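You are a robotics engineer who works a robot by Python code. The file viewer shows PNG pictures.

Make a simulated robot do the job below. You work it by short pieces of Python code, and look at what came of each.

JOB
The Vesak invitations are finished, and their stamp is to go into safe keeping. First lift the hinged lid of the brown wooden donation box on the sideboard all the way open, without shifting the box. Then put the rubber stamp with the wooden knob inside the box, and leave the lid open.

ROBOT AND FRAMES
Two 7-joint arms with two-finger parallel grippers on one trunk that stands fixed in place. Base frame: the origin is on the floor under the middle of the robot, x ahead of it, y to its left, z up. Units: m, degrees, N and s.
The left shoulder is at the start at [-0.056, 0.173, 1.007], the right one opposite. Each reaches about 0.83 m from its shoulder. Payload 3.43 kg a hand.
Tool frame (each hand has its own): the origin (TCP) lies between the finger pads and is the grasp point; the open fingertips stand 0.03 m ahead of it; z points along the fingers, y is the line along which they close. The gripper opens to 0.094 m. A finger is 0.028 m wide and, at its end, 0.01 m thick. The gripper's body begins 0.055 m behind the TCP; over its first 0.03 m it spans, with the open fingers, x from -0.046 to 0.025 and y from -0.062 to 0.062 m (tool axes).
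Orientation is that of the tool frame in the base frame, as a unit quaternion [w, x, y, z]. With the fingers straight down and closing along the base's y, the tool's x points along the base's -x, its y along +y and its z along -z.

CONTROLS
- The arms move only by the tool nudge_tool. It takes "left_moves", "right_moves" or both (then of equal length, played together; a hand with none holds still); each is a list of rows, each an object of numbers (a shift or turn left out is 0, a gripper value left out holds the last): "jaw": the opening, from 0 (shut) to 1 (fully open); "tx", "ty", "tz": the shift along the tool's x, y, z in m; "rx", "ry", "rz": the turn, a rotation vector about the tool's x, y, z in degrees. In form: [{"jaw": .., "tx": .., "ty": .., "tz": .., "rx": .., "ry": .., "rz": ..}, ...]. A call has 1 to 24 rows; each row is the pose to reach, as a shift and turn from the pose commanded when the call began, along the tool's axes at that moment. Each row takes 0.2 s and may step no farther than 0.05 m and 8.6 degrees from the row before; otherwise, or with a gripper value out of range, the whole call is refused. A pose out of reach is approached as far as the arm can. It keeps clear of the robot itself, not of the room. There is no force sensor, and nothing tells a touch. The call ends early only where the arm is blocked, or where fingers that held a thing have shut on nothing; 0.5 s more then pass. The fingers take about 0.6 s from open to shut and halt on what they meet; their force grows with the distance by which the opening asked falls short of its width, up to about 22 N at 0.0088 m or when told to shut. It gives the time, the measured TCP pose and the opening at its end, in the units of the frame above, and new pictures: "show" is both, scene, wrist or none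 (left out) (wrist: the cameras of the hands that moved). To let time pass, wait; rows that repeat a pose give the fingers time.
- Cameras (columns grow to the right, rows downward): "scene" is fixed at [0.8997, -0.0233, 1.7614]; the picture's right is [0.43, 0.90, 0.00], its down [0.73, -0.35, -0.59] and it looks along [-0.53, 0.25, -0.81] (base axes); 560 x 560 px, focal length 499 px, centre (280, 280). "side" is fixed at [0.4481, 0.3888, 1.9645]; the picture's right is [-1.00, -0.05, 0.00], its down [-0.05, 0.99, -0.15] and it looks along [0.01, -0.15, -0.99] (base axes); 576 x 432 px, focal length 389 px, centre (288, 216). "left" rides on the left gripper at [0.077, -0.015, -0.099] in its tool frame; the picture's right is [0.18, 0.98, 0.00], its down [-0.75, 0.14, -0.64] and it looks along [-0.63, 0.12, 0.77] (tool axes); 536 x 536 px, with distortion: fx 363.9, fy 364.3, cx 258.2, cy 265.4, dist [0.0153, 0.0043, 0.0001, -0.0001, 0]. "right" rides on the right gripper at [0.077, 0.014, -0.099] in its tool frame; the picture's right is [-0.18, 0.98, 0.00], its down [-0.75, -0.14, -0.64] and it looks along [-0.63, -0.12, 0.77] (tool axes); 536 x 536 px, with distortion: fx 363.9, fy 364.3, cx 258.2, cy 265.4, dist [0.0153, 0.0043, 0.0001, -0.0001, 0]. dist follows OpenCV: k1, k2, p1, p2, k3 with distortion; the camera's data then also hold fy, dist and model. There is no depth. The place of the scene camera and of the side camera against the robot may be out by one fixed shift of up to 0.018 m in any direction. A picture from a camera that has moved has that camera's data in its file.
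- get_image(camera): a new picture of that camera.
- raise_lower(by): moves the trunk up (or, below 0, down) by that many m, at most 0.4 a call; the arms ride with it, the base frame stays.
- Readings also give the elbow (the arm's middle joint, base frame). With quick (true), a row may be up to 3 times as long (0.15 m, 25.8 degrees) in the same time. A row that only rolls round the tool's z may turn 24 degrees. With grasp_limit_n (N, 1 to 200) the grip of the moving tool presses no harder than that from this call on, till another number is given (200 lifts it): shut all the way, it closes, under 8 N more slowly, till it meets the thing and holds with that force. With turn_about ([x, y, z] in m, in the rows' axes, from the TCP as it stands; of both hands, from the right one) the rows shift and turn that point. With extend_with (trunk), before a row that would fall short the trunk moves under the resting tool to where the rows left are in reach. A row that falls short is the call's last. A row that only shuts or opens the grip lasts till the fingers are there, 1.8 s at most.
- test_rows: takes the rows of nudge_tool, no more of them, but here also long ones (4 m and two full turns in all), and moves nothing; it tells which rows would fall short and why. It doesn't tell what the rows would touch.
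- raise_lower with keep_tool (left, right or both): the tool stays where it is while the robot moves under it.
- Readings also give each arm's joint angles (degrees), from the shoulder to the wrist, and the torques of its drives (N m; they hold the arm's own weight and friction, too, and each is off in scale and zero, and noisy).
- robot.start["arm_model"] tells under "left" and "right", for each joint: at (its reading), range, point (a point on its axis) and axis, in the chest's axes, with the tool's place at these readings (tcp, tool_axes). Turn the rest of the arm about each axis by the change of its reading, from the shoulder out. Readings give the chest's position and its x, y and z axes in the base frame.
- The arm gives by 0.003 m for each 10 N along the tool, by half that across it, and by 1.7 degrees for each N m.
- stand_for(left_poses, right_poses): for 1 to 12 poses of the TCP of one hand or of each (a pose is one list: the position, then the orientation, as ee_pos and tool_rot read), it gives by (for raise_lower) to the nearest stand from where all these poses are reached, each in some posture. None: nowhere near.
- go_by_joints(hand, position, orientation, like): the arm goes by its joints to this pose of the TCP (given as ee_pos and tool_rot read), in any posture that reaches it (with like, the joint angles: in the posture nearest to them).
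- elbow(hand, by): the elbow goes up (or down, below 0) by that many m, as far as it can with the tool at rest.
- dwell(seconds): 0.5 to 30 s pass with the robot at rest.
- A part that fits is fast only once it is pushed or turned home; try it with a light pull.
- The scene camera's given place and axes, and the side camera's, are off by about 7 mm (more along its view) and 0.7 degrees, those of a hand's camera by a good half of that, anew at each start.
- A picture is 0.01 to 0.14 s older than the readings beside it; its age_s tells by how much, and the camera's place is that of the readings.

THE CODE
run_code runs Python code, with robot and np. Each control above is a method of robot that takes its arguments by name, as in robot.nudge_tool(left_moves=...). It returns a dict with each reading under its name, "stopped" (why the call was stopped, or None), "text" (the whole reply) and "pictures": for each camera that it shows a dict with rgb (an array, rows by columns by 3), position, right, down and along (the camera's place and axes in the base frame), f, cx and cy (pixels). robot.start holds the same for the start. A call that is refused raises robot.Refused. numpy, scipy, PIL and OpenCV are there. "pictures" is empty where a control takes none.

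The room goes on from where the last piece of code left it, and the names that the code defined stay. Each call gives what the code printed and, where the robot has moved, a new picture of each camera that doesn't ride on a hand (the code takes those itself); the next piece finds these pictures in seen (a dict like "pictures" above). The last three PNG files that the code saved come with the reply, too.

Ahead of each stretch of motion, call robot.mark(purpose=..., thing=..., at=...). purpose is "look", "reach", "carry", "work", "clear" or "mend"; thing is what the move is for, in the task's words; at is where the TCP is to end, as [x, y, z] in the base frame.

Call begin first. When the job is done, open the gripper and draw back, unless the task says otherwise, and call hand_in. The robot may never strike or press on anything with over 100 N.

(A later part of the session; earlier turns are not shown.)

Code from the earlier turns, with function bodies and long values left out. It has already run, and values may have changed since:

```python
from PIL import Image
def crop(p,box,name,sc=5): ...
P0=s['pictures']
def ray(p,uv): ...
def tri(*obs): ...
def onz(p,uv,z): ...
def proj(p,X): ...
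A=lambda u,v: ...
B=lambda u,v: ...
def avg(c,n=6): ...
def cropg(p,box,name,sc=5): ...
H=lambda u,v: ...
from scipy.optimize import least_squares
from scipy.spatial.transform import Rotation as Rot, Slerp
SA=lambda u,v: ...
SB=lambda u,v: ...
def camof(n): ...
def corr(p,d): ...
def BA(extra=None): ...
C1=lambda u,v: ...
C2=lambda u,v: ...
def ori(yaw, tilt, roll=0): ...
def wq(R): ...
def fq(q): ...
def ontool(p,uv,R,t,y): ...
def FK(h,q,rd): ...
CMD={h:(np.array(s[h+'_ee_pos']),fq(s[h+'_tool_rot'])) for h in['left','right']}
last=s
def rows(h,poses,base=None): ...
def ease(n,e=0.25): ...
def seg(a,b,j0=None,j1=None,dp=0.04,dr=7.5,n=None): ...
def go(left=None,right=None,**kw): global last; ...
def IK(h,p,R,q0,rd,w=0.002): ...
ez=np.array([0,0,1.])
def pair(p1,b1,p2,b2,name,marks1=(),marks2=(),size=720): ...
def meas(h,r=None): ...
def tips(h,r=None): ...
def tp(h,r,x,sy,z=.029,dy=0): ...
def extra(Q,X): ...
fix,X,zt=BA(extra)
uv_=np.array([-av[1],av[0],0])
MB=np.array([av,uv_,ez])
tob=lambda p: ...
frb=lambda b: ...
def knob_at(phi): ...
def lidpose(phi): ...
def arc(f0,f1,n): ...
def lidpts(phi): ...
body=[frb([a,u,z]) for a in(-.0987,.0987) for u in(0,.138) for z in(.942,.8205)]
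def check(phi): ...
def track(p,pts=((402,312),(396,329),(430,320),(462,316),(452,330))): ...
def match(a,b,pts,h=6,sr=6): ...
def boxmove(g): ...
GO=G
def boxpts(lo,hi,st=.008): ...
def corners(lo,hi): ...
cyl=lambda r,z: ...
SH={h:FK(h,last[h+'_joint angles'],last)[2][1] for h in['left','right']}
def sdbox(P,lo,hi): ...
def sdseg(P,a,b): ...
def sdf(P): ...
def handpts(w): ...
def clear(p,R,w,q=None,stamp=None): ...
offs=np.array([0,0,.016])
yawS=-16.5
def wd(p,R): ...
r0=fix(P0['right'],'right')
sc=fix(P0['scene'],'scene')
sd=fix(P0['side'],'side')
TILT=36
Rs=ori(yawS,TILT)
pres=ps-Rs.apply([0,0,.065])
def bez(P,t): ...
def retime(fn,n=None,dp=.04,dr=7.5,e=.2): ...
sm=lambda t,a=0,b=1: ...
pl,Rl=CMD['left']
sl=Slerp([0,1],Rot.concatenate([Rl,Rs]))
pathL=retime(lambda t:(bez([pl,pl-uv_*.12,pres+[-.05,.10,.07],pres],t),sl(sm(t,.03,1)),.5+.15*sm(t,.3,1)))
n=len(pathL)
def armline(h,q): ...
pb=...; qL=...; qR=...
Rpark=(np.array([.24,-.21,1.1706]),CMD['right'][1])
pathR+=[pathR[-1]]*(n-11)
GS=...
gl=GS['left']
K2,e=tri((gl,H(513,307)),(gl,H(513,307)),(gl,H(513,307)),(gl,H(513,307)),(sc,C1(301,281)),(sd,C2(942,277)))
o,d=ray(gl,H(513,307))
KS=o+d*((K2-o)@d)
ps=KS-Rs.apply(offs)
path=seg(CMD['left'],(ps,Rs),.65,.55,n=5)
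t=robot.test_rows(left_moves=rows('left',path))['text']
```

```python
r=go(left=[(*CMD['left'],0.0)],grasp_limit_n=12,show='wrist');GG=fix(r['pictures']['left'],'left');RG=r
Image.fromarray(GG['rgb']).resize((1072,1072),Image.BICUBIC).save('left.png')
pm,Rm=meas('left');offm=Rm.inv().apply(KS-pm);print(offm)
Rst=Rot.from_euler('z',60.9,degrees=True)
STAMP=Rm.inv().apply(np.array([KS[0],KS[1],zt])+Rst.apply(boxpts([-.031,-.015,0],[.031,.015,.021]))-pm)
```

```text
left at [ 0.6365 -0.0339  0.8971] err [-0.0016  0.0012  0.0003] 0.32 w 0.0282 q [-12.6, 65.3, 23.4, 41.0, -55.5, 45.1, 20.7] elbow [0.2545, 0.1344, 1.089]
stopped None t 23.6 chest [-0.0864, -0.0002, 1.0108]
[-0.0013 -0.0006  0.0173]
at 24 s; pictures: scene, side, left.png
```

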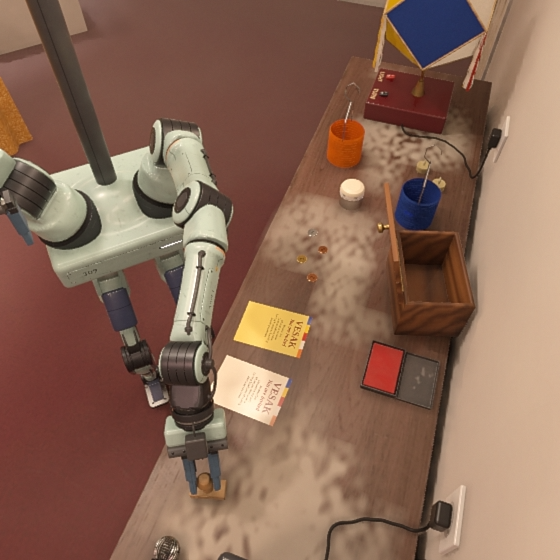

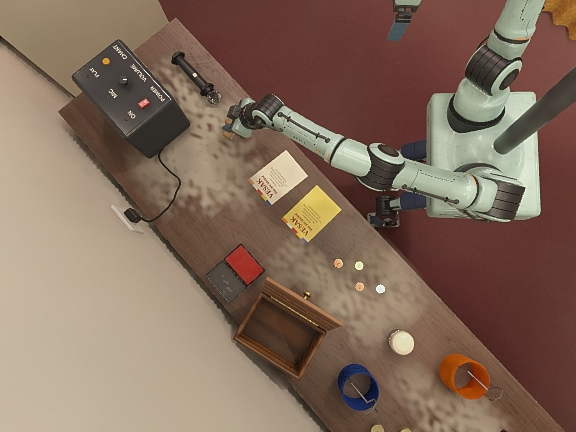

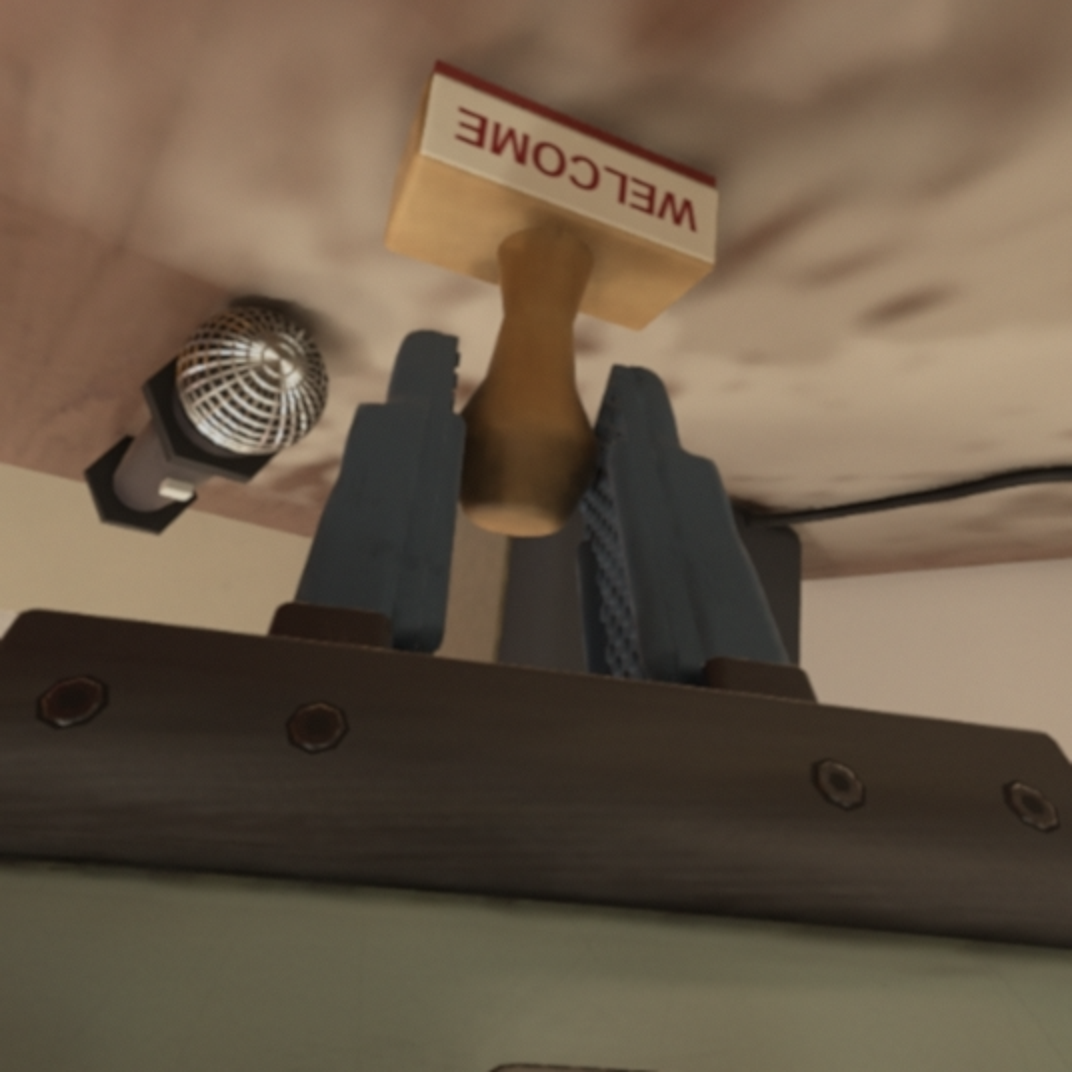

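```python
from scipy.interpolate import BSpline
import time
offg=np.array([offm[0],0,offm[2]])
def edges(lo,hi,st=.015):
    P=boxpts(lo,hi,st);return P[(np.isclose(P,lo)|np.isclose(P,hi)).sum(1)>=2]
def hand_small(w,stamp=True):
    L=[(edges([-.025,-.046,-.104],[.025,.046,-.055],.017),0),(corners([-.046,-.016,-.097],[-.025,.016,-.058]),0),
       (edges([-.014,-w/2-.015,-.055],[.014,w/2+.015,.03],.03),0),(np.array([[0,0,z] for z in(-.12,-.14,-.16,-.18)]),.036),(np.array([[0,0,-.205]]),.051),
       (np.array([[.086,-.017,-.110]]),.020),(np.linspace([.03,0,-.127],[.08,-.015,-.122],4),.011)]
    if stamp:L.append((Rm.inv().apply(np.array([KS[0],KS[1],zt])+Rst.apply(edges([-.031,-.015,0],[.031,.015,.021],.021))-pm),0))
    return np.vstack([p for p,r in L]),np.concatenate([[r]*len(p) for p,r in L])
def posev(V):
    V=np.atleast_2d(V);R=Rot.from_euler('ZXY',np.c_[V[:,3],V[:,5],180-V[:,4]],degrees=True);return V[:,:3]-R.apply(offg),R
def evalpath(V,hs):
    p,R=posev(V);M=R.as_matrix();W=p[:,None]+np.einsum('nij,kj->nki',M,hs[0]);w=p-M[:,:,2]*.205
    v=w-SH['left'];D=np.linalg.norm(v,axis=1);e=v/D[:,None];Dc=np.minimum(D,.6235)
    x=(.3243**2-.2999**2+Dc**2)/(2*Dc);hh=np.sqrt(np.maximum(.3243**2-x*x,0));up=ez-e*e[:,2:3];up/=np.linalg.norm(up,axis=1)[:,None]
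    el=SH['left']+e*x[:,None]+up*hh[:,None]*.8
    F=w[:,None]+(el-w)[:,None]*np.linspace(.1,.8,9)[None,:,None]
    W=np.concatenate([W,F],1);rad=np.r_[hs[1],[.04]*9]
    dd=sdf(W.reshape(-1,3));d=np.min(list(dd.values()),0).reshape(len(V),-1)-rad
    return d,D,(W[:,:,2]-rad).min(1)-zt
def optpath(v0,v1,init,hs,margin,NC=8,N=50,fixed2=None,Dmax=.606):
    kn=np.r_[[0]*3,np.linspace(0,1,NC-2),[1]*3];ts=np.linspace(0,1,N);Bm=BSpline.design_matrix(ts,kn,3).toarray()
    scl=np.array([1,1,1,.004,.004,.004])
    def ctrl(x):
        mid=x.reshape(-1,6)/scl
        return np.vstack([v0]+([fixed2] if fixed2 is not None else [])+[mid,v1])
    def f(x):
        V=Bm@ctrl(x);d,D,h=evalpath(V,hs);Vs=V*scl
        pen=np.sqrt((np.maximum(0,margin(ts)[:,None]-d)**2).sum(1)+1e-12)
        return np.r_[np.diff(Vs,axis=0).ravel()*1.0,np.diff(Vs,2,axis=0).ravel()*8,pen*12,np.maximum(0,D-Dmax)*25,(V[:,4]-TILT)*.0004,V[:,5]*.0008]
    sol=least_squares(f,(np.array(init)*scl).ravel(),max_nfev=60,diff_step=1e-5)
    return BSpline(kn,ctrl(sol.x),3),sol.cost
hsS=hand_small(.028)
ZF=zt+.008;hk=KS[2]-zt
vF=np.r_[frb([.001,.0705,ZF+hk]),-26.5,TILT,0]
for dz in[0,.03,.06,.09,.12,.15]:
    d,D,_=evalpath(np.array([vF+[0,0,dz,0,0,0]]),hsS);print(dz,d.min(),D)
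v0=np.r_[CMD['left'][0]+CMD['left'][1].apply(offg),yawS,TILT,0]
vH=np.r_[frb([.001,.074,.985]),-19,TILT,0];d,D,_=evalpath(np.array([vH]),hsS);print('hover',d.min(),D)
init=[[.62,.1,1.06,0,40,0],[.59,.35,1.15,25,45,0],list(frb([.08,.06,1.16]))+[30,45,0],list(frb([.02,.09,1.10]))+[5,42,0],list(frb([0,.08,1.04]))+[-12,38,0]]
t0=time.time()
SP,c=optpath(v0,vH,init,hsS,lambda t:.04-.014*np.clip((t-.7)/.3,0,1),fixed2=v0+[-.008,.002,.06,0,0,0],Dmax=.607);print(c,time.time()-t0)
V=SP(np.linspace(0,1,26));d,D,h=evalpath(V,hsS)
for v,a,b in zip(V,d.min(1),D):print(tob(v[:3]),v[3:].round(1),round(a,3),round(b,3))
```

```text
0 0.014322946589742792 [0.5981]
0.03 0.02545597829330911 [0.6021]
0.06 0.02552541760862155 [0.6075]
0.09 0.02552541760862155 [0.6144]
0.12 0.02636864445024936 [0.6226]
0.15 0.04463414055782342 [0.6321]
hover 0.023474456626077153 [0.6029]
0.010523024339425492 4.191906452178955
[ 0.4368 -0.3601  0.8835] [-16.5  36.    0. ] 0.333 0.607
[ 0.4295 -0.3565  0.9168] [-16.1  36.1   0. ] 0.333 0.605
[ 0.4179 -0.3444  0.9452] [-15.2  36.2   0. ] 0.326 0.601
[ 0.4029 -0.3257  0.9694] [-13.8  36.5   0. ] 0.314 0.595
[ 0.3855 -0.3021  0.9905] [-12.1  36.8   0. ] 0.294 0.589
[ 0.3664 -0.2755  1.0092] [-10.3  37.1   0.1] 0.27 0.584
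[ 0.3465 -0.2473  1.0262] [-8.4 37.5  0.1] 0.239 0.58
[ 0.3261 -0.2183  1.0417] [-6.7 38.   0.2] 0.209 0.578
[ 0.3055 -0.1887  1.0556] [-5.1 38.5  0.3] 0.179 0.577
[ 0.2849 -0.1588  1.0681] [-3.7 39.   0.4] 0.148 0.577
[ 0.2645 -0.129   1.079 ] [-2.5 39.7  0.6] 0.118 0.579
[ 0.2443 -0.0998  1.0883] [-1.6 40.4  0.9] 0.093 0.582
[ 0.2244 -0.0716  1.0961] [-1.  41.1  1.2] 0.075 0.586
[ 0.2046 -0.0451  1.1022] [-0.7 41.8  1.6] 0.066 0.591
[ 0.1846 -0.0209  1.1066] [-0.9 42.4  1.9] 0.067 0.595
[0.1642 0.0003 1.1093] [-1.4 42.8  2.2] 0.056 0.599
[0.1435 0.0182 1.11  ] [-2.5 43.   2.5] 0.047 0.602
[0.1227 0.0327 1.1085] [-3.9 42.9  2.8] 0.039 0.604
[0.1025 0.044  1.1043] [-5.6 42.6  2.8] 0.04 0.606
[0.0834 0.0526 1.0971] [-7.6 42.1  2.7] 0.038 0.607
[0.0658 0.0584 1.0864] [-9.6 41.3  2.4] 0.035 0.607
[0.0502 0.062  1.072 ] [-11.7  40.2   1.9] 0.033 0.607
[0.0363 0.0643 1.0541] [-13.7  39.    1.2] 0.033 0.606
[0.0237 0.0663 1.0334] [-15.7  37.8   0.6] 0.037 0.605
[0.0121 0.0692 1.0102] [-17.4  36.8   0.1] 0.029 0.604
[0.001 0.074 0.985] [-19.  36.   0.] 0.023 0.603
at 24 s; pictures: none, as the robot has not moved
```

```python
def pv(v,j=None):
    p,R=posev(v);return (p[0],R[0],j)
TS=.5
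pA=retime(lambda t:pv(SP(t*TS)),dp=.042);pB=retime(lambda t:pv(SP(TS+t*(1-TS))),dp=.022)
pC=seg(pv(vH)[:2],pv(vF)[:2],n=8)
print(len(pA),len(pB))
t=robot.test_rows(left_moves=rows('left',pA[2::4]+pB[1::2]+pC[1::2]))['text'];print(t)
q=last['left_joint angles']
for a in pA+pB+pC:
    q,e=IK('left',a[0],a[1],q,last);c=clear(a[0],a[1],.028,q,STAMP)
    if c[0][0]<.08:print(tob(a[0]),q.round(),round(e,2),c[0],[x for x in c if x[1]=='fore'][0])
if t.startswith('every'):
    robot.mark(purpose='carry',thing='rubber stamp into the donation box',at=[float(v) for v in pv(vF)[0]])
    r=go(left=pA,show='wrist');g=fix(r['pictures']['left'],'left')
    Image.fromarray(g['rgb']).resize((1072,1072),Image.BICUBIC).save('left.png')
```

```text
13 18
every row is in reach
[ 0.2118 -0.0751  1.1089] [ 19.  30.  32.  53. -38.  53.   1.] 0.0 (0.0735, 'body', 'lid') (0.1665, 'fore', 'lid')
[ 0.2036 -0.0641  1.1115] [ 21.  29.  32.  52. -37.  53.  -1.] 0.0 (0.0689, 'body', 'lid') (0.164, 'fore', 'lid')
[ 0.2    -0.0594  1.1125] [ 22.  29.  32.  52. -36.  53.  -2.] 0.0 (0.0674, 'body', 'lid') (0.163, 'fore', 'lid')
[ 0.1929 -0.0502  1.1145] [ 23.  29.  33.  51. -35.  54.  -4.] 0.0 (0.0659, 'body', 'lid') (0.1611, 'fore', 'lid')
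[ 0.1819 -0.0367  1.117 ] [ 25.  30.  34.  49. -34.  54.  -6.] 0.0 (0.0663, 'body', 'lid') (0.1588, 'fore', 'lid')
[ 0.1682 -0.0212  1.1194] [ 28.  30.  35.  48. -32.  55. -10.] 0.0 (0.0642, 'cam', 'lid') (0.1563, 'fore', 'lid')
[ 0.1536 -0.0064  1.121 ] [ 30.  30.  36.  46. -30.  56. -14.] 0.0 (0.0561, 'cam', 'lid') (0.1538, 'fore', 'lid')
[0.1381 0.0075 1.1218] [ 33.  30.  37.  44. -28.  56. -18.] 0.0 (0.0501, 'cam', 'lid') (0.1508, 'fore', 'lid')
[0.1215 0.0201 1.1213] [ 36.  31.  39.  43. -26.  58. -22.] 0.0 (0.0418, 'stamp', 'lid') (0.1469, 'fore', 'lid')
[0.1041 0.0313 1.1192] [ 39.  31.  41.  42. -24.  59. -26.] 0.0 (0.0396, 'stamp', 'lid') (0.142, 'fore', 'lid')
[0.0863 0.041  1.1147] [ 42.  32.  42.  41. -22.  61. -31.] 0.0 (0.0393, 'cam', 'lid') (0.1359, 'fore', 'lid')
[0.0685 0.0489 1.1074] [ 46.  32.  44.  40. -20.  62. -35.] 0.0 (0.0372, 'cam', 'lid') (0.1287, 'fore', 'lid')
[0.0517 0.0548 1.0966] [ 49.  33.  45.  40. -18.  64. -39.] 0.0 (0.035, 'cam', 'lid') (0.121, 'fore', 'lid')
[0.0369 0.0586 1.0825] [ 51.  34.  47.  40. -17.  65. -43.] 0.0 (0.033, 'cam', 'lid') (0.1126, 'fore', 'lid')
[0.0244 0.0612 1.0661] [ 54.  35.  47.  41. -16.  66. -46.] 0.0 (0.0328, 'cam', 'lid') (0.1036, 'fore', 'lid')
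[0.0136 0.0634 1.0484] [ 56.  36.  48.  42. -15.  67. -49.] 0.0 (0.0368, 'cam', 'lid') (0.0942, 'fore', 'lid')
[0.0041 0.0659 1.0301] [ 57.  37.  48.  42. -15.  67. -51.] 0.0 (0.0313, 'stamp', 'near') (0.0849, 'fore', 'lid')
[-0.0032  0.0687  1.0143] [ 58.  38.  49.  43. -15.  67. -54.] 0.0 (0.0269, 'stamp', 'far') (0.0777, 'fore', 'lid')
[-0.0078  0.0709  1.0037] [ 59.  39.  49.  43. -15.  67. -55.] 0.0 (0.0248, 'stamp', 'far') (0.0734, 'fore', 'lid')
[-0.0101  0.0722  0.9982] [ 59.  40.  49.  43. -15.  67. -56.] 0.0 (0.0235, 'stamp', 'far') (0.0714, 'fore', 'lid')
[-0.0101  0.0721  0.9926] [ 60.  40.  49.  44. -15.  66. -56.] 0.0 (0.0236, 'stamp', 'far') (0.0683, 'fore', 'lid')
[-0.0101  0.0718  0.9799] [ 60.  41.  49.  45. -15.  65. -58.] 0.0 (0.0238, 'stamp', 'far') (0.0616, 'fore', 'lid')
[-0.0101  0.0715  0.9658] [ 61.  42.  49.  45. -15.  64. -59.] 0.0 (0.0241, 'stamp', 'far') (0.0549, 'fore', 'lid')
[-0.0102  0.0712  0.9517] [ 61.  43.  49.  46. -15.  64. -61.] 0.0 (0.0244, 'stamp', 'far') (0.0495, 'fore', 'lid')
[-0.0102  0.0709  0.9376] [ 61.  45.  50.  46. -15.  63. -63.] 0.0 (0.0247, 'stamp', 'far') (0.0454, 'fore', 'lid')
[-0.0102  0.0706  0.9234] [ 61.  46.  50.  46. -15.  62. -64.] 0.0 (0.0177, 'body', 'near') (0.0429, 'fore', 'lid')
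[-0.0102  0.0703  0.9107] [ 61.  47.  50.  46. -15.  62. -66.] 0.0 (0.0143, 'body', 'near') (0.0421, 'fore', 'lid')
[-0.0102  0.0702  0.9051] [ 61.  48.  50.  46. -15.  62. -66.] 0.0 (0.0142, 'body', 'far') (0.0418, 'fore', 'lid')
left at [0.5837 0.3333 1.1115] err [0.0001 0.0004 0.    ] 0.25 w 0.0282 q [20.6, 29.2, 31.1, 52.0, -35.8, 53.3, -1.5] elbow [0.1546, 0.3075, 1.2119]
stopped None t 26.8 chest [-0.0866, -0.0002, 1.01]
at 27 s; pictures: scene, side, left.png
```

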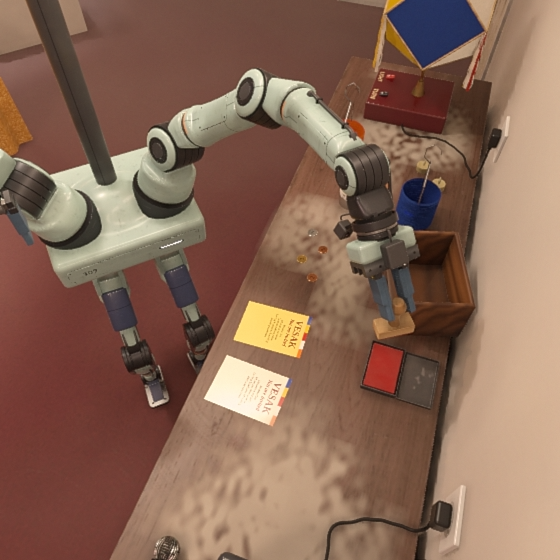

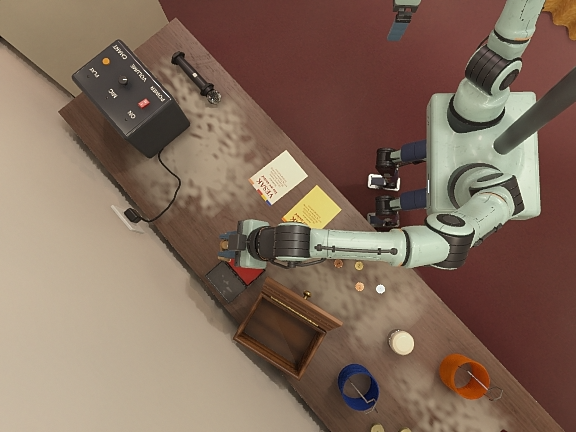

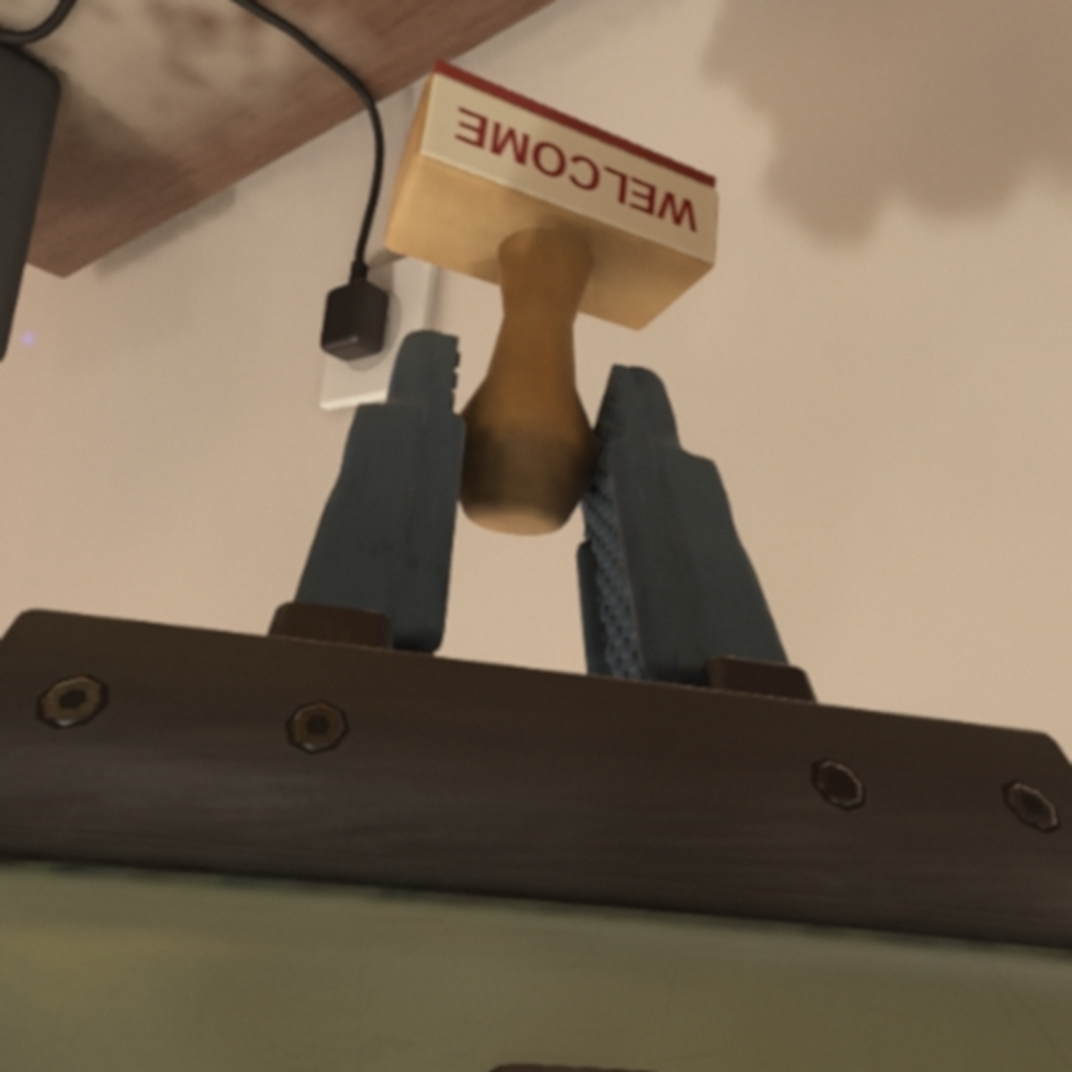

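```python
t=robot.test_rows(left_moves=rows('left',pB))['text'];print(t)
if t.startswith('every'):
    r=go(left=pB)
    G={c:fix(robot.get_image(camera=c)['pictures'][c],c) for c in['scene','side','left']};GH=G;boxmove(G)
    from PIL import ImageDraw
    def showl(g,pts,gain=1.3):
        im=Image.fromarray(np.clip(g['rgb']*gain,0,255).astype(np.uint8)).resize((1072,1072),Image.BICUBIC);d=ImageDraw.Draw(im)
        for m in pts:
            u,v=2*proj(g,m);d.ellipse((u-3,v-3,u+3,v+3),outline=(0,255,0))
        im.save('left.png')
    inner=[frb([.0905,u,z]) for u in(.008,.1295) for z in(.942,ZF)]
    showl(G['left'],inner);print([2*proj(G['left'],m) for m in inner])
    p,R=meas('left');ms=body+list(p+R.apply(np.vstack([corners([-.025,-.046,-.104],[.025,.046,-.055]),[[.086,-.017,-.11]]])))
    pair(G['scene'],(330,160,510,340),G['side'],(215,250,385,420),'a.png',ms,ms,900)
```

```text
every row is in reach
left at [0.4603 0.5562 0.9965] err [ 0.0004  0.0021 -0.0017] 0.26 w 0.0282 q [59.5, 40.2, 49.5, 42.5, -15.3, 67.1, -55.5] elbow [0.1, 0.4251, 1.1419]
stopped None t 30.8 chest [-0.0866, -0.0001, 1.0103]
scene [(-0.125, -0.125, 0.99), (-5.25, 4.375, 0.41), (0.0, 0.125, 0.99)] side [(0.125, -0.125, 0.98), (6.0, 2.625, 0.19)]
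[array([225.2185, 356.0691]), array([296.0521,  40.8435]), array([605.9895, 444.457 ]), array([630.8873, 160.1966])]
at 31 s; pictures: scene, side, left.png, a.png
```

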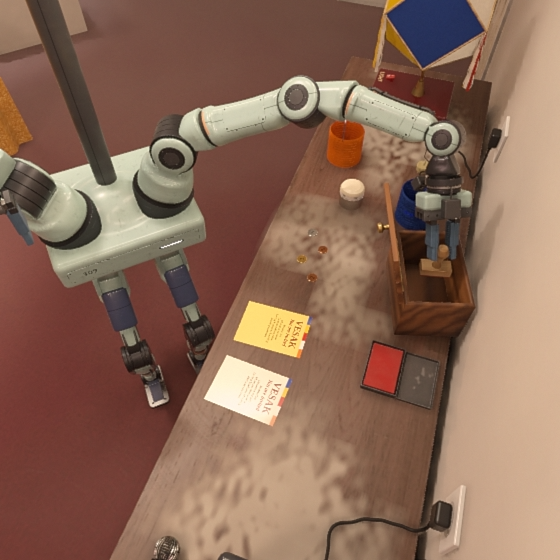

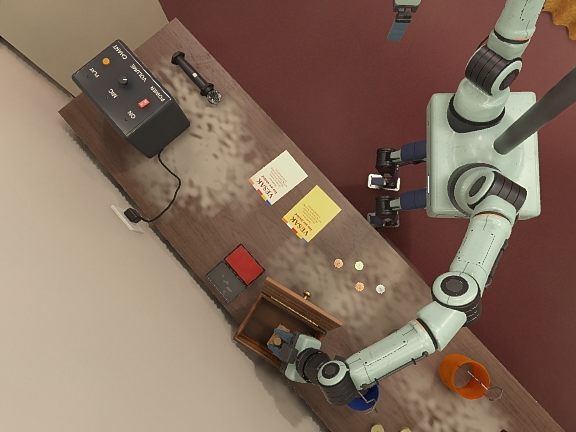

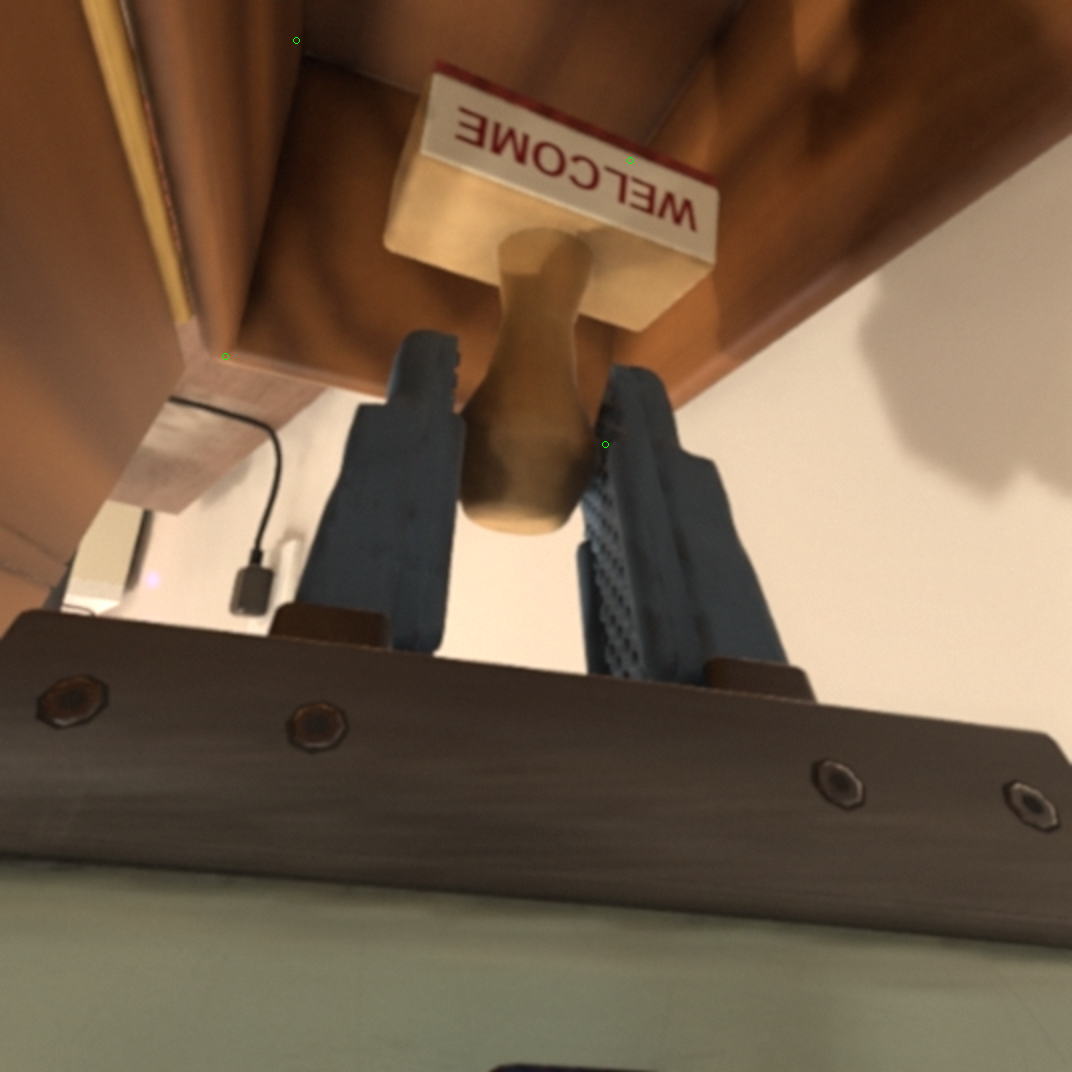

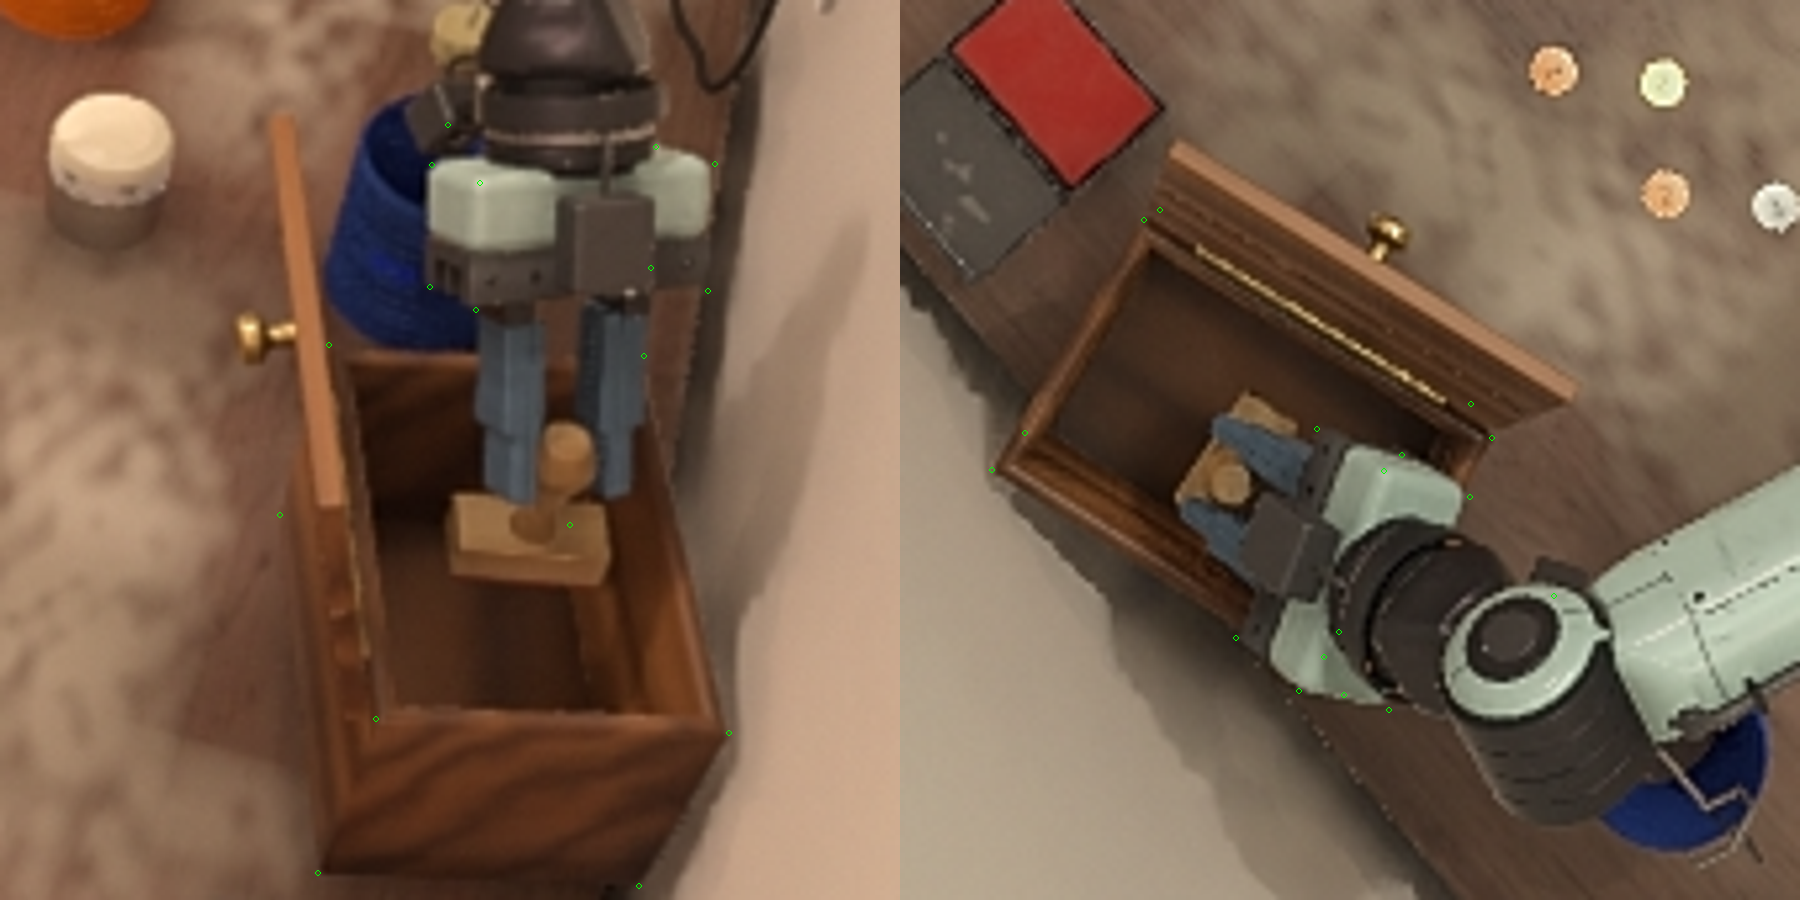

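```python
g=GH['left']
def onb(p,uv,ax,val):
    o,d=ray(p,uv);o=tob(o);d=MB@d;return o+d*(val-o[ax])/d[ax]
print('rim',onb(g,H(236,349),2,.942),'outer',onb(g,H(330,390),2,.942),onb(g,H(900,257),2,.942),onb(g,H(1060,140),2,.942))
for a in(.088,.0905):print(a,onb(g,H(303,54),0,a),onb(g,H(415,94),0,a),onb(g,H(236,349),0,a))
for u in(.128,.130):print(u,onb(g,H(650,140),1,u),onb(g,H(740,5),1,u))
im=np.clip(g['rgb']*2.5,0,255).astype(np.uint8)
Image.fromarray(im).crop((80,0,400,220)).resize((1280,880),Image.BICUBIC).save('left.png')
q1=dict(GO['scene']);q1['rgb']=np.clip(q1['rgb']*2.2,0,255).astype(np.uint8);q2=dict(GO['side']);q2['rgb']=np.clip(q2['rgb']*2.2,0,255).astype(np.uint8)
ms=[frb([a,u,z]) for a in(-.0895,.09) for u in(.009,.129) for z in(.942,.8285)]
pair(q1,(385,220,485,320),q2,(228,282,328,382),'a.png',ms,ms,900)
```

```text
rim [0.0839 0.0113 0.942 ] outer [0.0977 0.0384 0.942 ] [-0.0267  0.1362  0.942 ] [-0.0571  0.1351  0.942 ]
0.088 [0.088  0.0112 0.8348] [0.088  0.048  0.8348] [0.088  0.0107 0.9402]
0.0905 [0.0905 0.0109 0.8324] [0.0905 0.0481 0.8325] [0.0905 0.0104 0.9391]
0.128 [0.0717 0.128  0.8359] [0.0194 0.128  0.8352]
0.13 [0.0761 0.13   0.8314] [0.0226 0.13   0.8308]
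at 31 s; pictures: left.png, a.png
```

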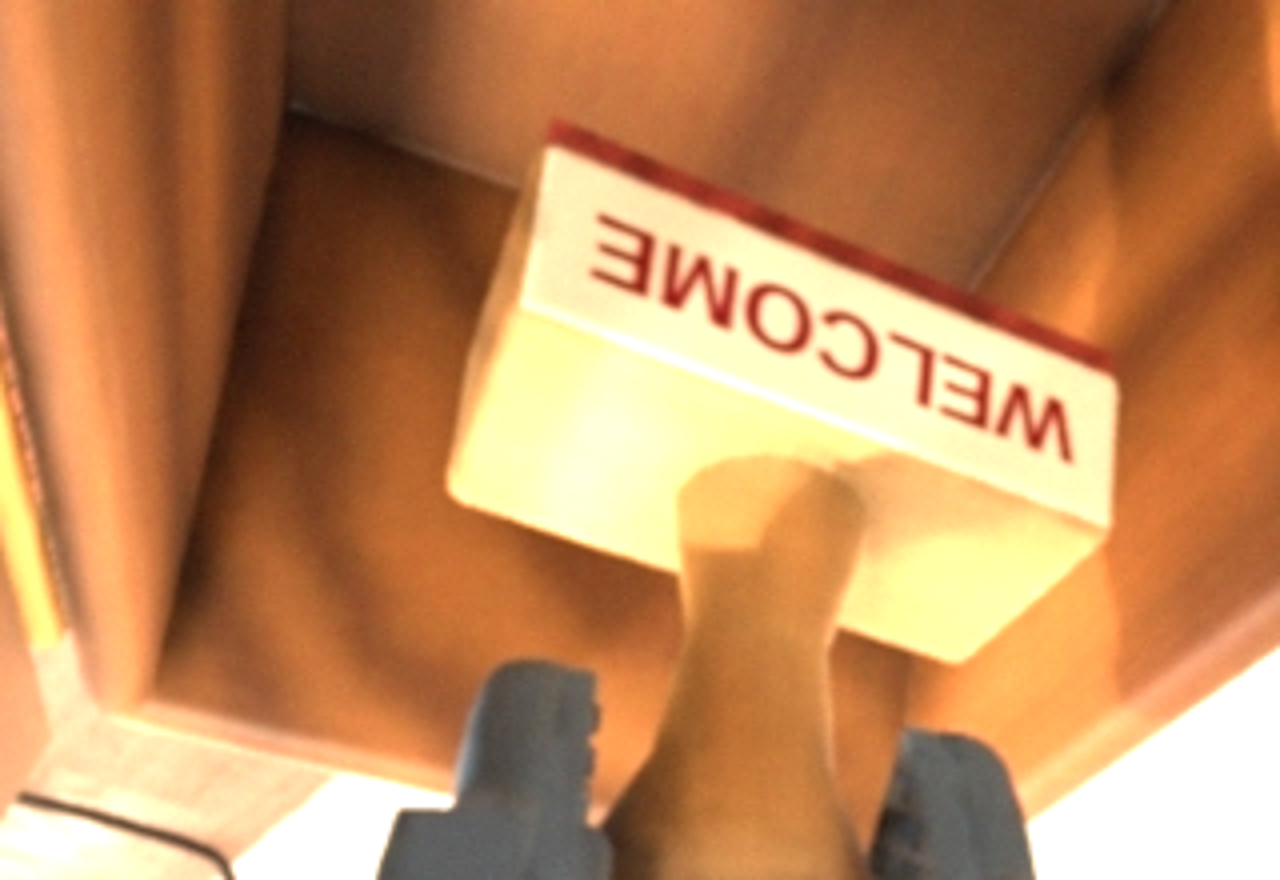

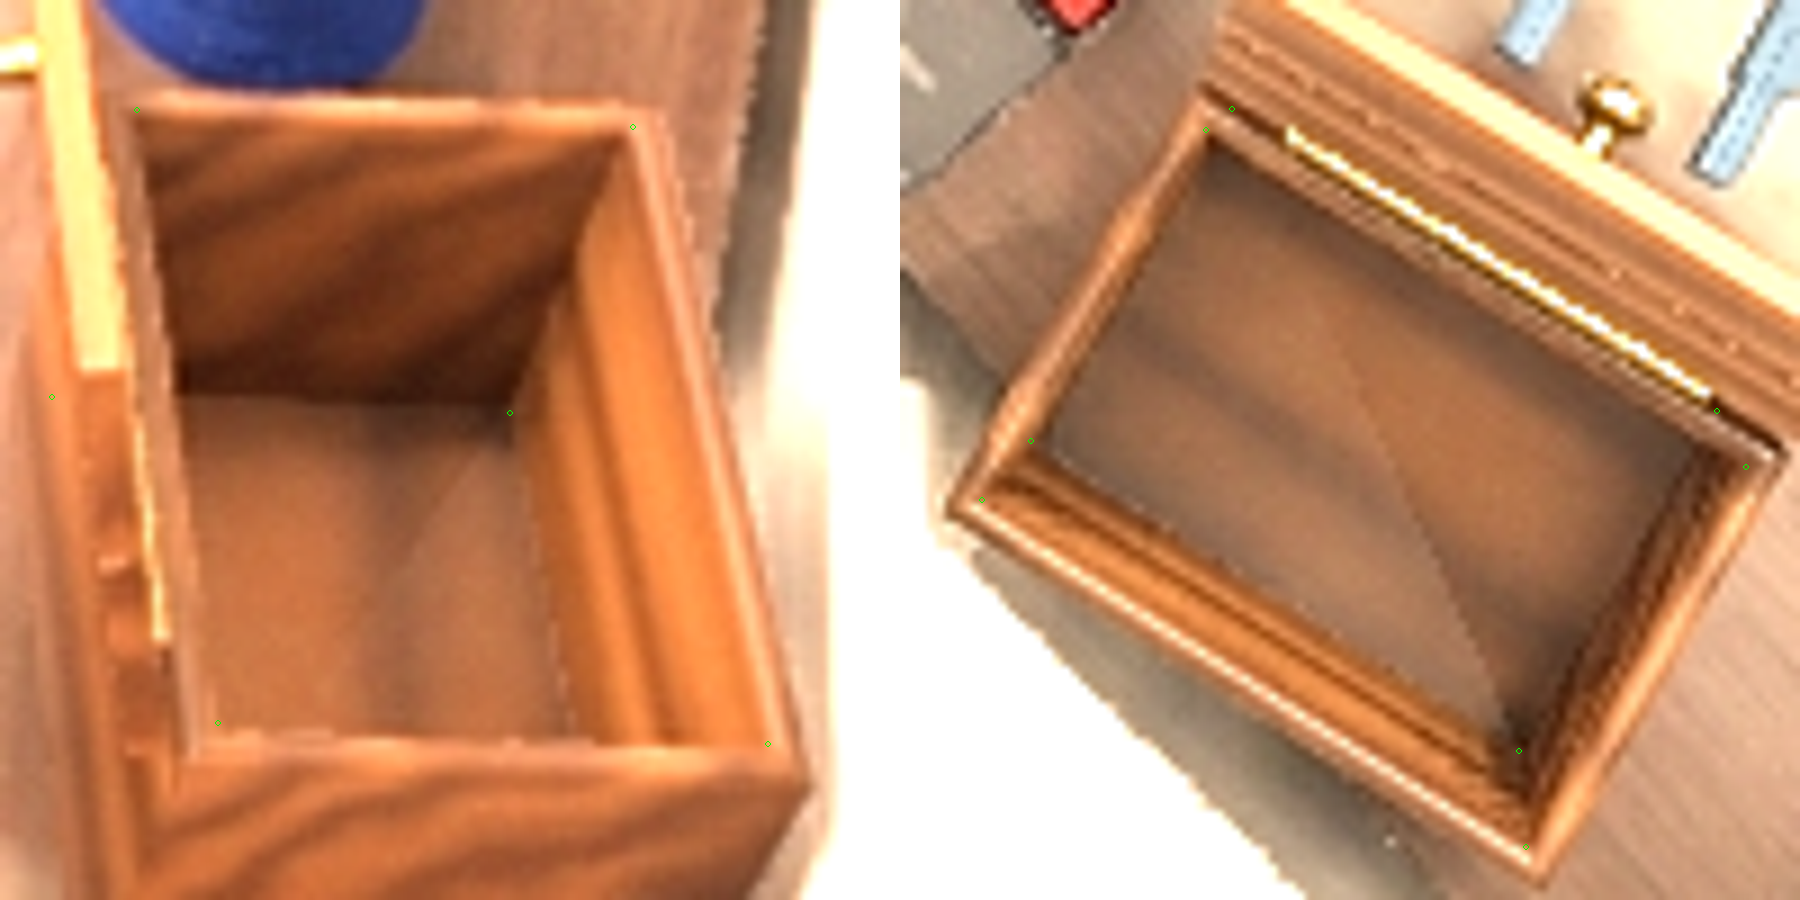

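```python
ZF=.8305
vF=np.r_[frb([.001,.0695,ZF+hk]),-26.5,TILT,0]
a,b=CMD['left'],pv(vF);sl=Slerp([0,1],Rot.concatenate([a[1],b[1]]))
pC=[(a[0]+(b[0]-a[0])*t,sl(min(1,t*1.3)),None) for t in[.08,.22,.39,.56,.71,.83,.91,.96,.985,1]]
print([clear(x[0],x[1],.028,None,STAMP)[0] for x in pC])
t=robot.test_rows(left_moves=rows('left',pC))['text'];print(t)
if t.startswith('every'):
    robot.mark(purpose='carry',thing='rubber stamp into the donation box',at=[float(v) for v in b[0]])
    print(last['left_joint torques'])
    r=go(left=pC);print(r['left_joint torques'])
    G={c:fix(robot.get_image(camera=c)['pictures'][c],c) for c in['scene','side','left']};GF=G;boxmove(G)
    inner=[frb([.0905,u,z]) for u in(.009,.129) for z in(.942,ZF)]
    showl(G['left'],inner,1.3)
    p,R=meas('left');print('stamp bottom',(p+R.apply(STAMP))[:,2].min())
    pair(G['scene'],(330,160,510,340),G['side'],(215,250,385,420),'a.png',body,body,900)
```

```text
[(0.0237, 'stamp', 'far'), (0.0241, 'stamp', 'far'), (0.0246, 'stamp', 'far'), (0.0251, 'stamp', 'far'), (0.0255, 'body', 'near'), (0.0175, 'body', 'near'), (0.0142, 'body', 'near'), (0.0137, 'body', 'near'), (0.0136, 'body', 'near'), (0.0134, 'body', 'near')]
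every row is in reach
[-2.7, -19.1, 3.98, -4.09, 0.55, -0.54, -0.08]
left at [0.4581 0.5519 0.9068] err [-0.0003  0.0004 -0.0003] 0.44 w 0.0282 q [61.5, 47.5, 49.5, 46.7, -15.3, 62.1, -66.0] elbow [0.1031, 0.4384, 1.102]
stopped None t 33.0 chest [-0.0866, -0.0002, 1.0103]
[-2.39, -20.09, 4.62, -3.95, 0.54, -0.37, -0.05]
scene [(-0.125, -0.125, 0.99), (-6.0, -1.875, 0.35), (0.0, 0.125, 0.99)] side [(0.125, -0.125, 0.99), (2.0, 4.125, 0.61)]
stamp bottom 0.8300168762013096
at 33 s; pictures: scene, side, left.png, a.png
```

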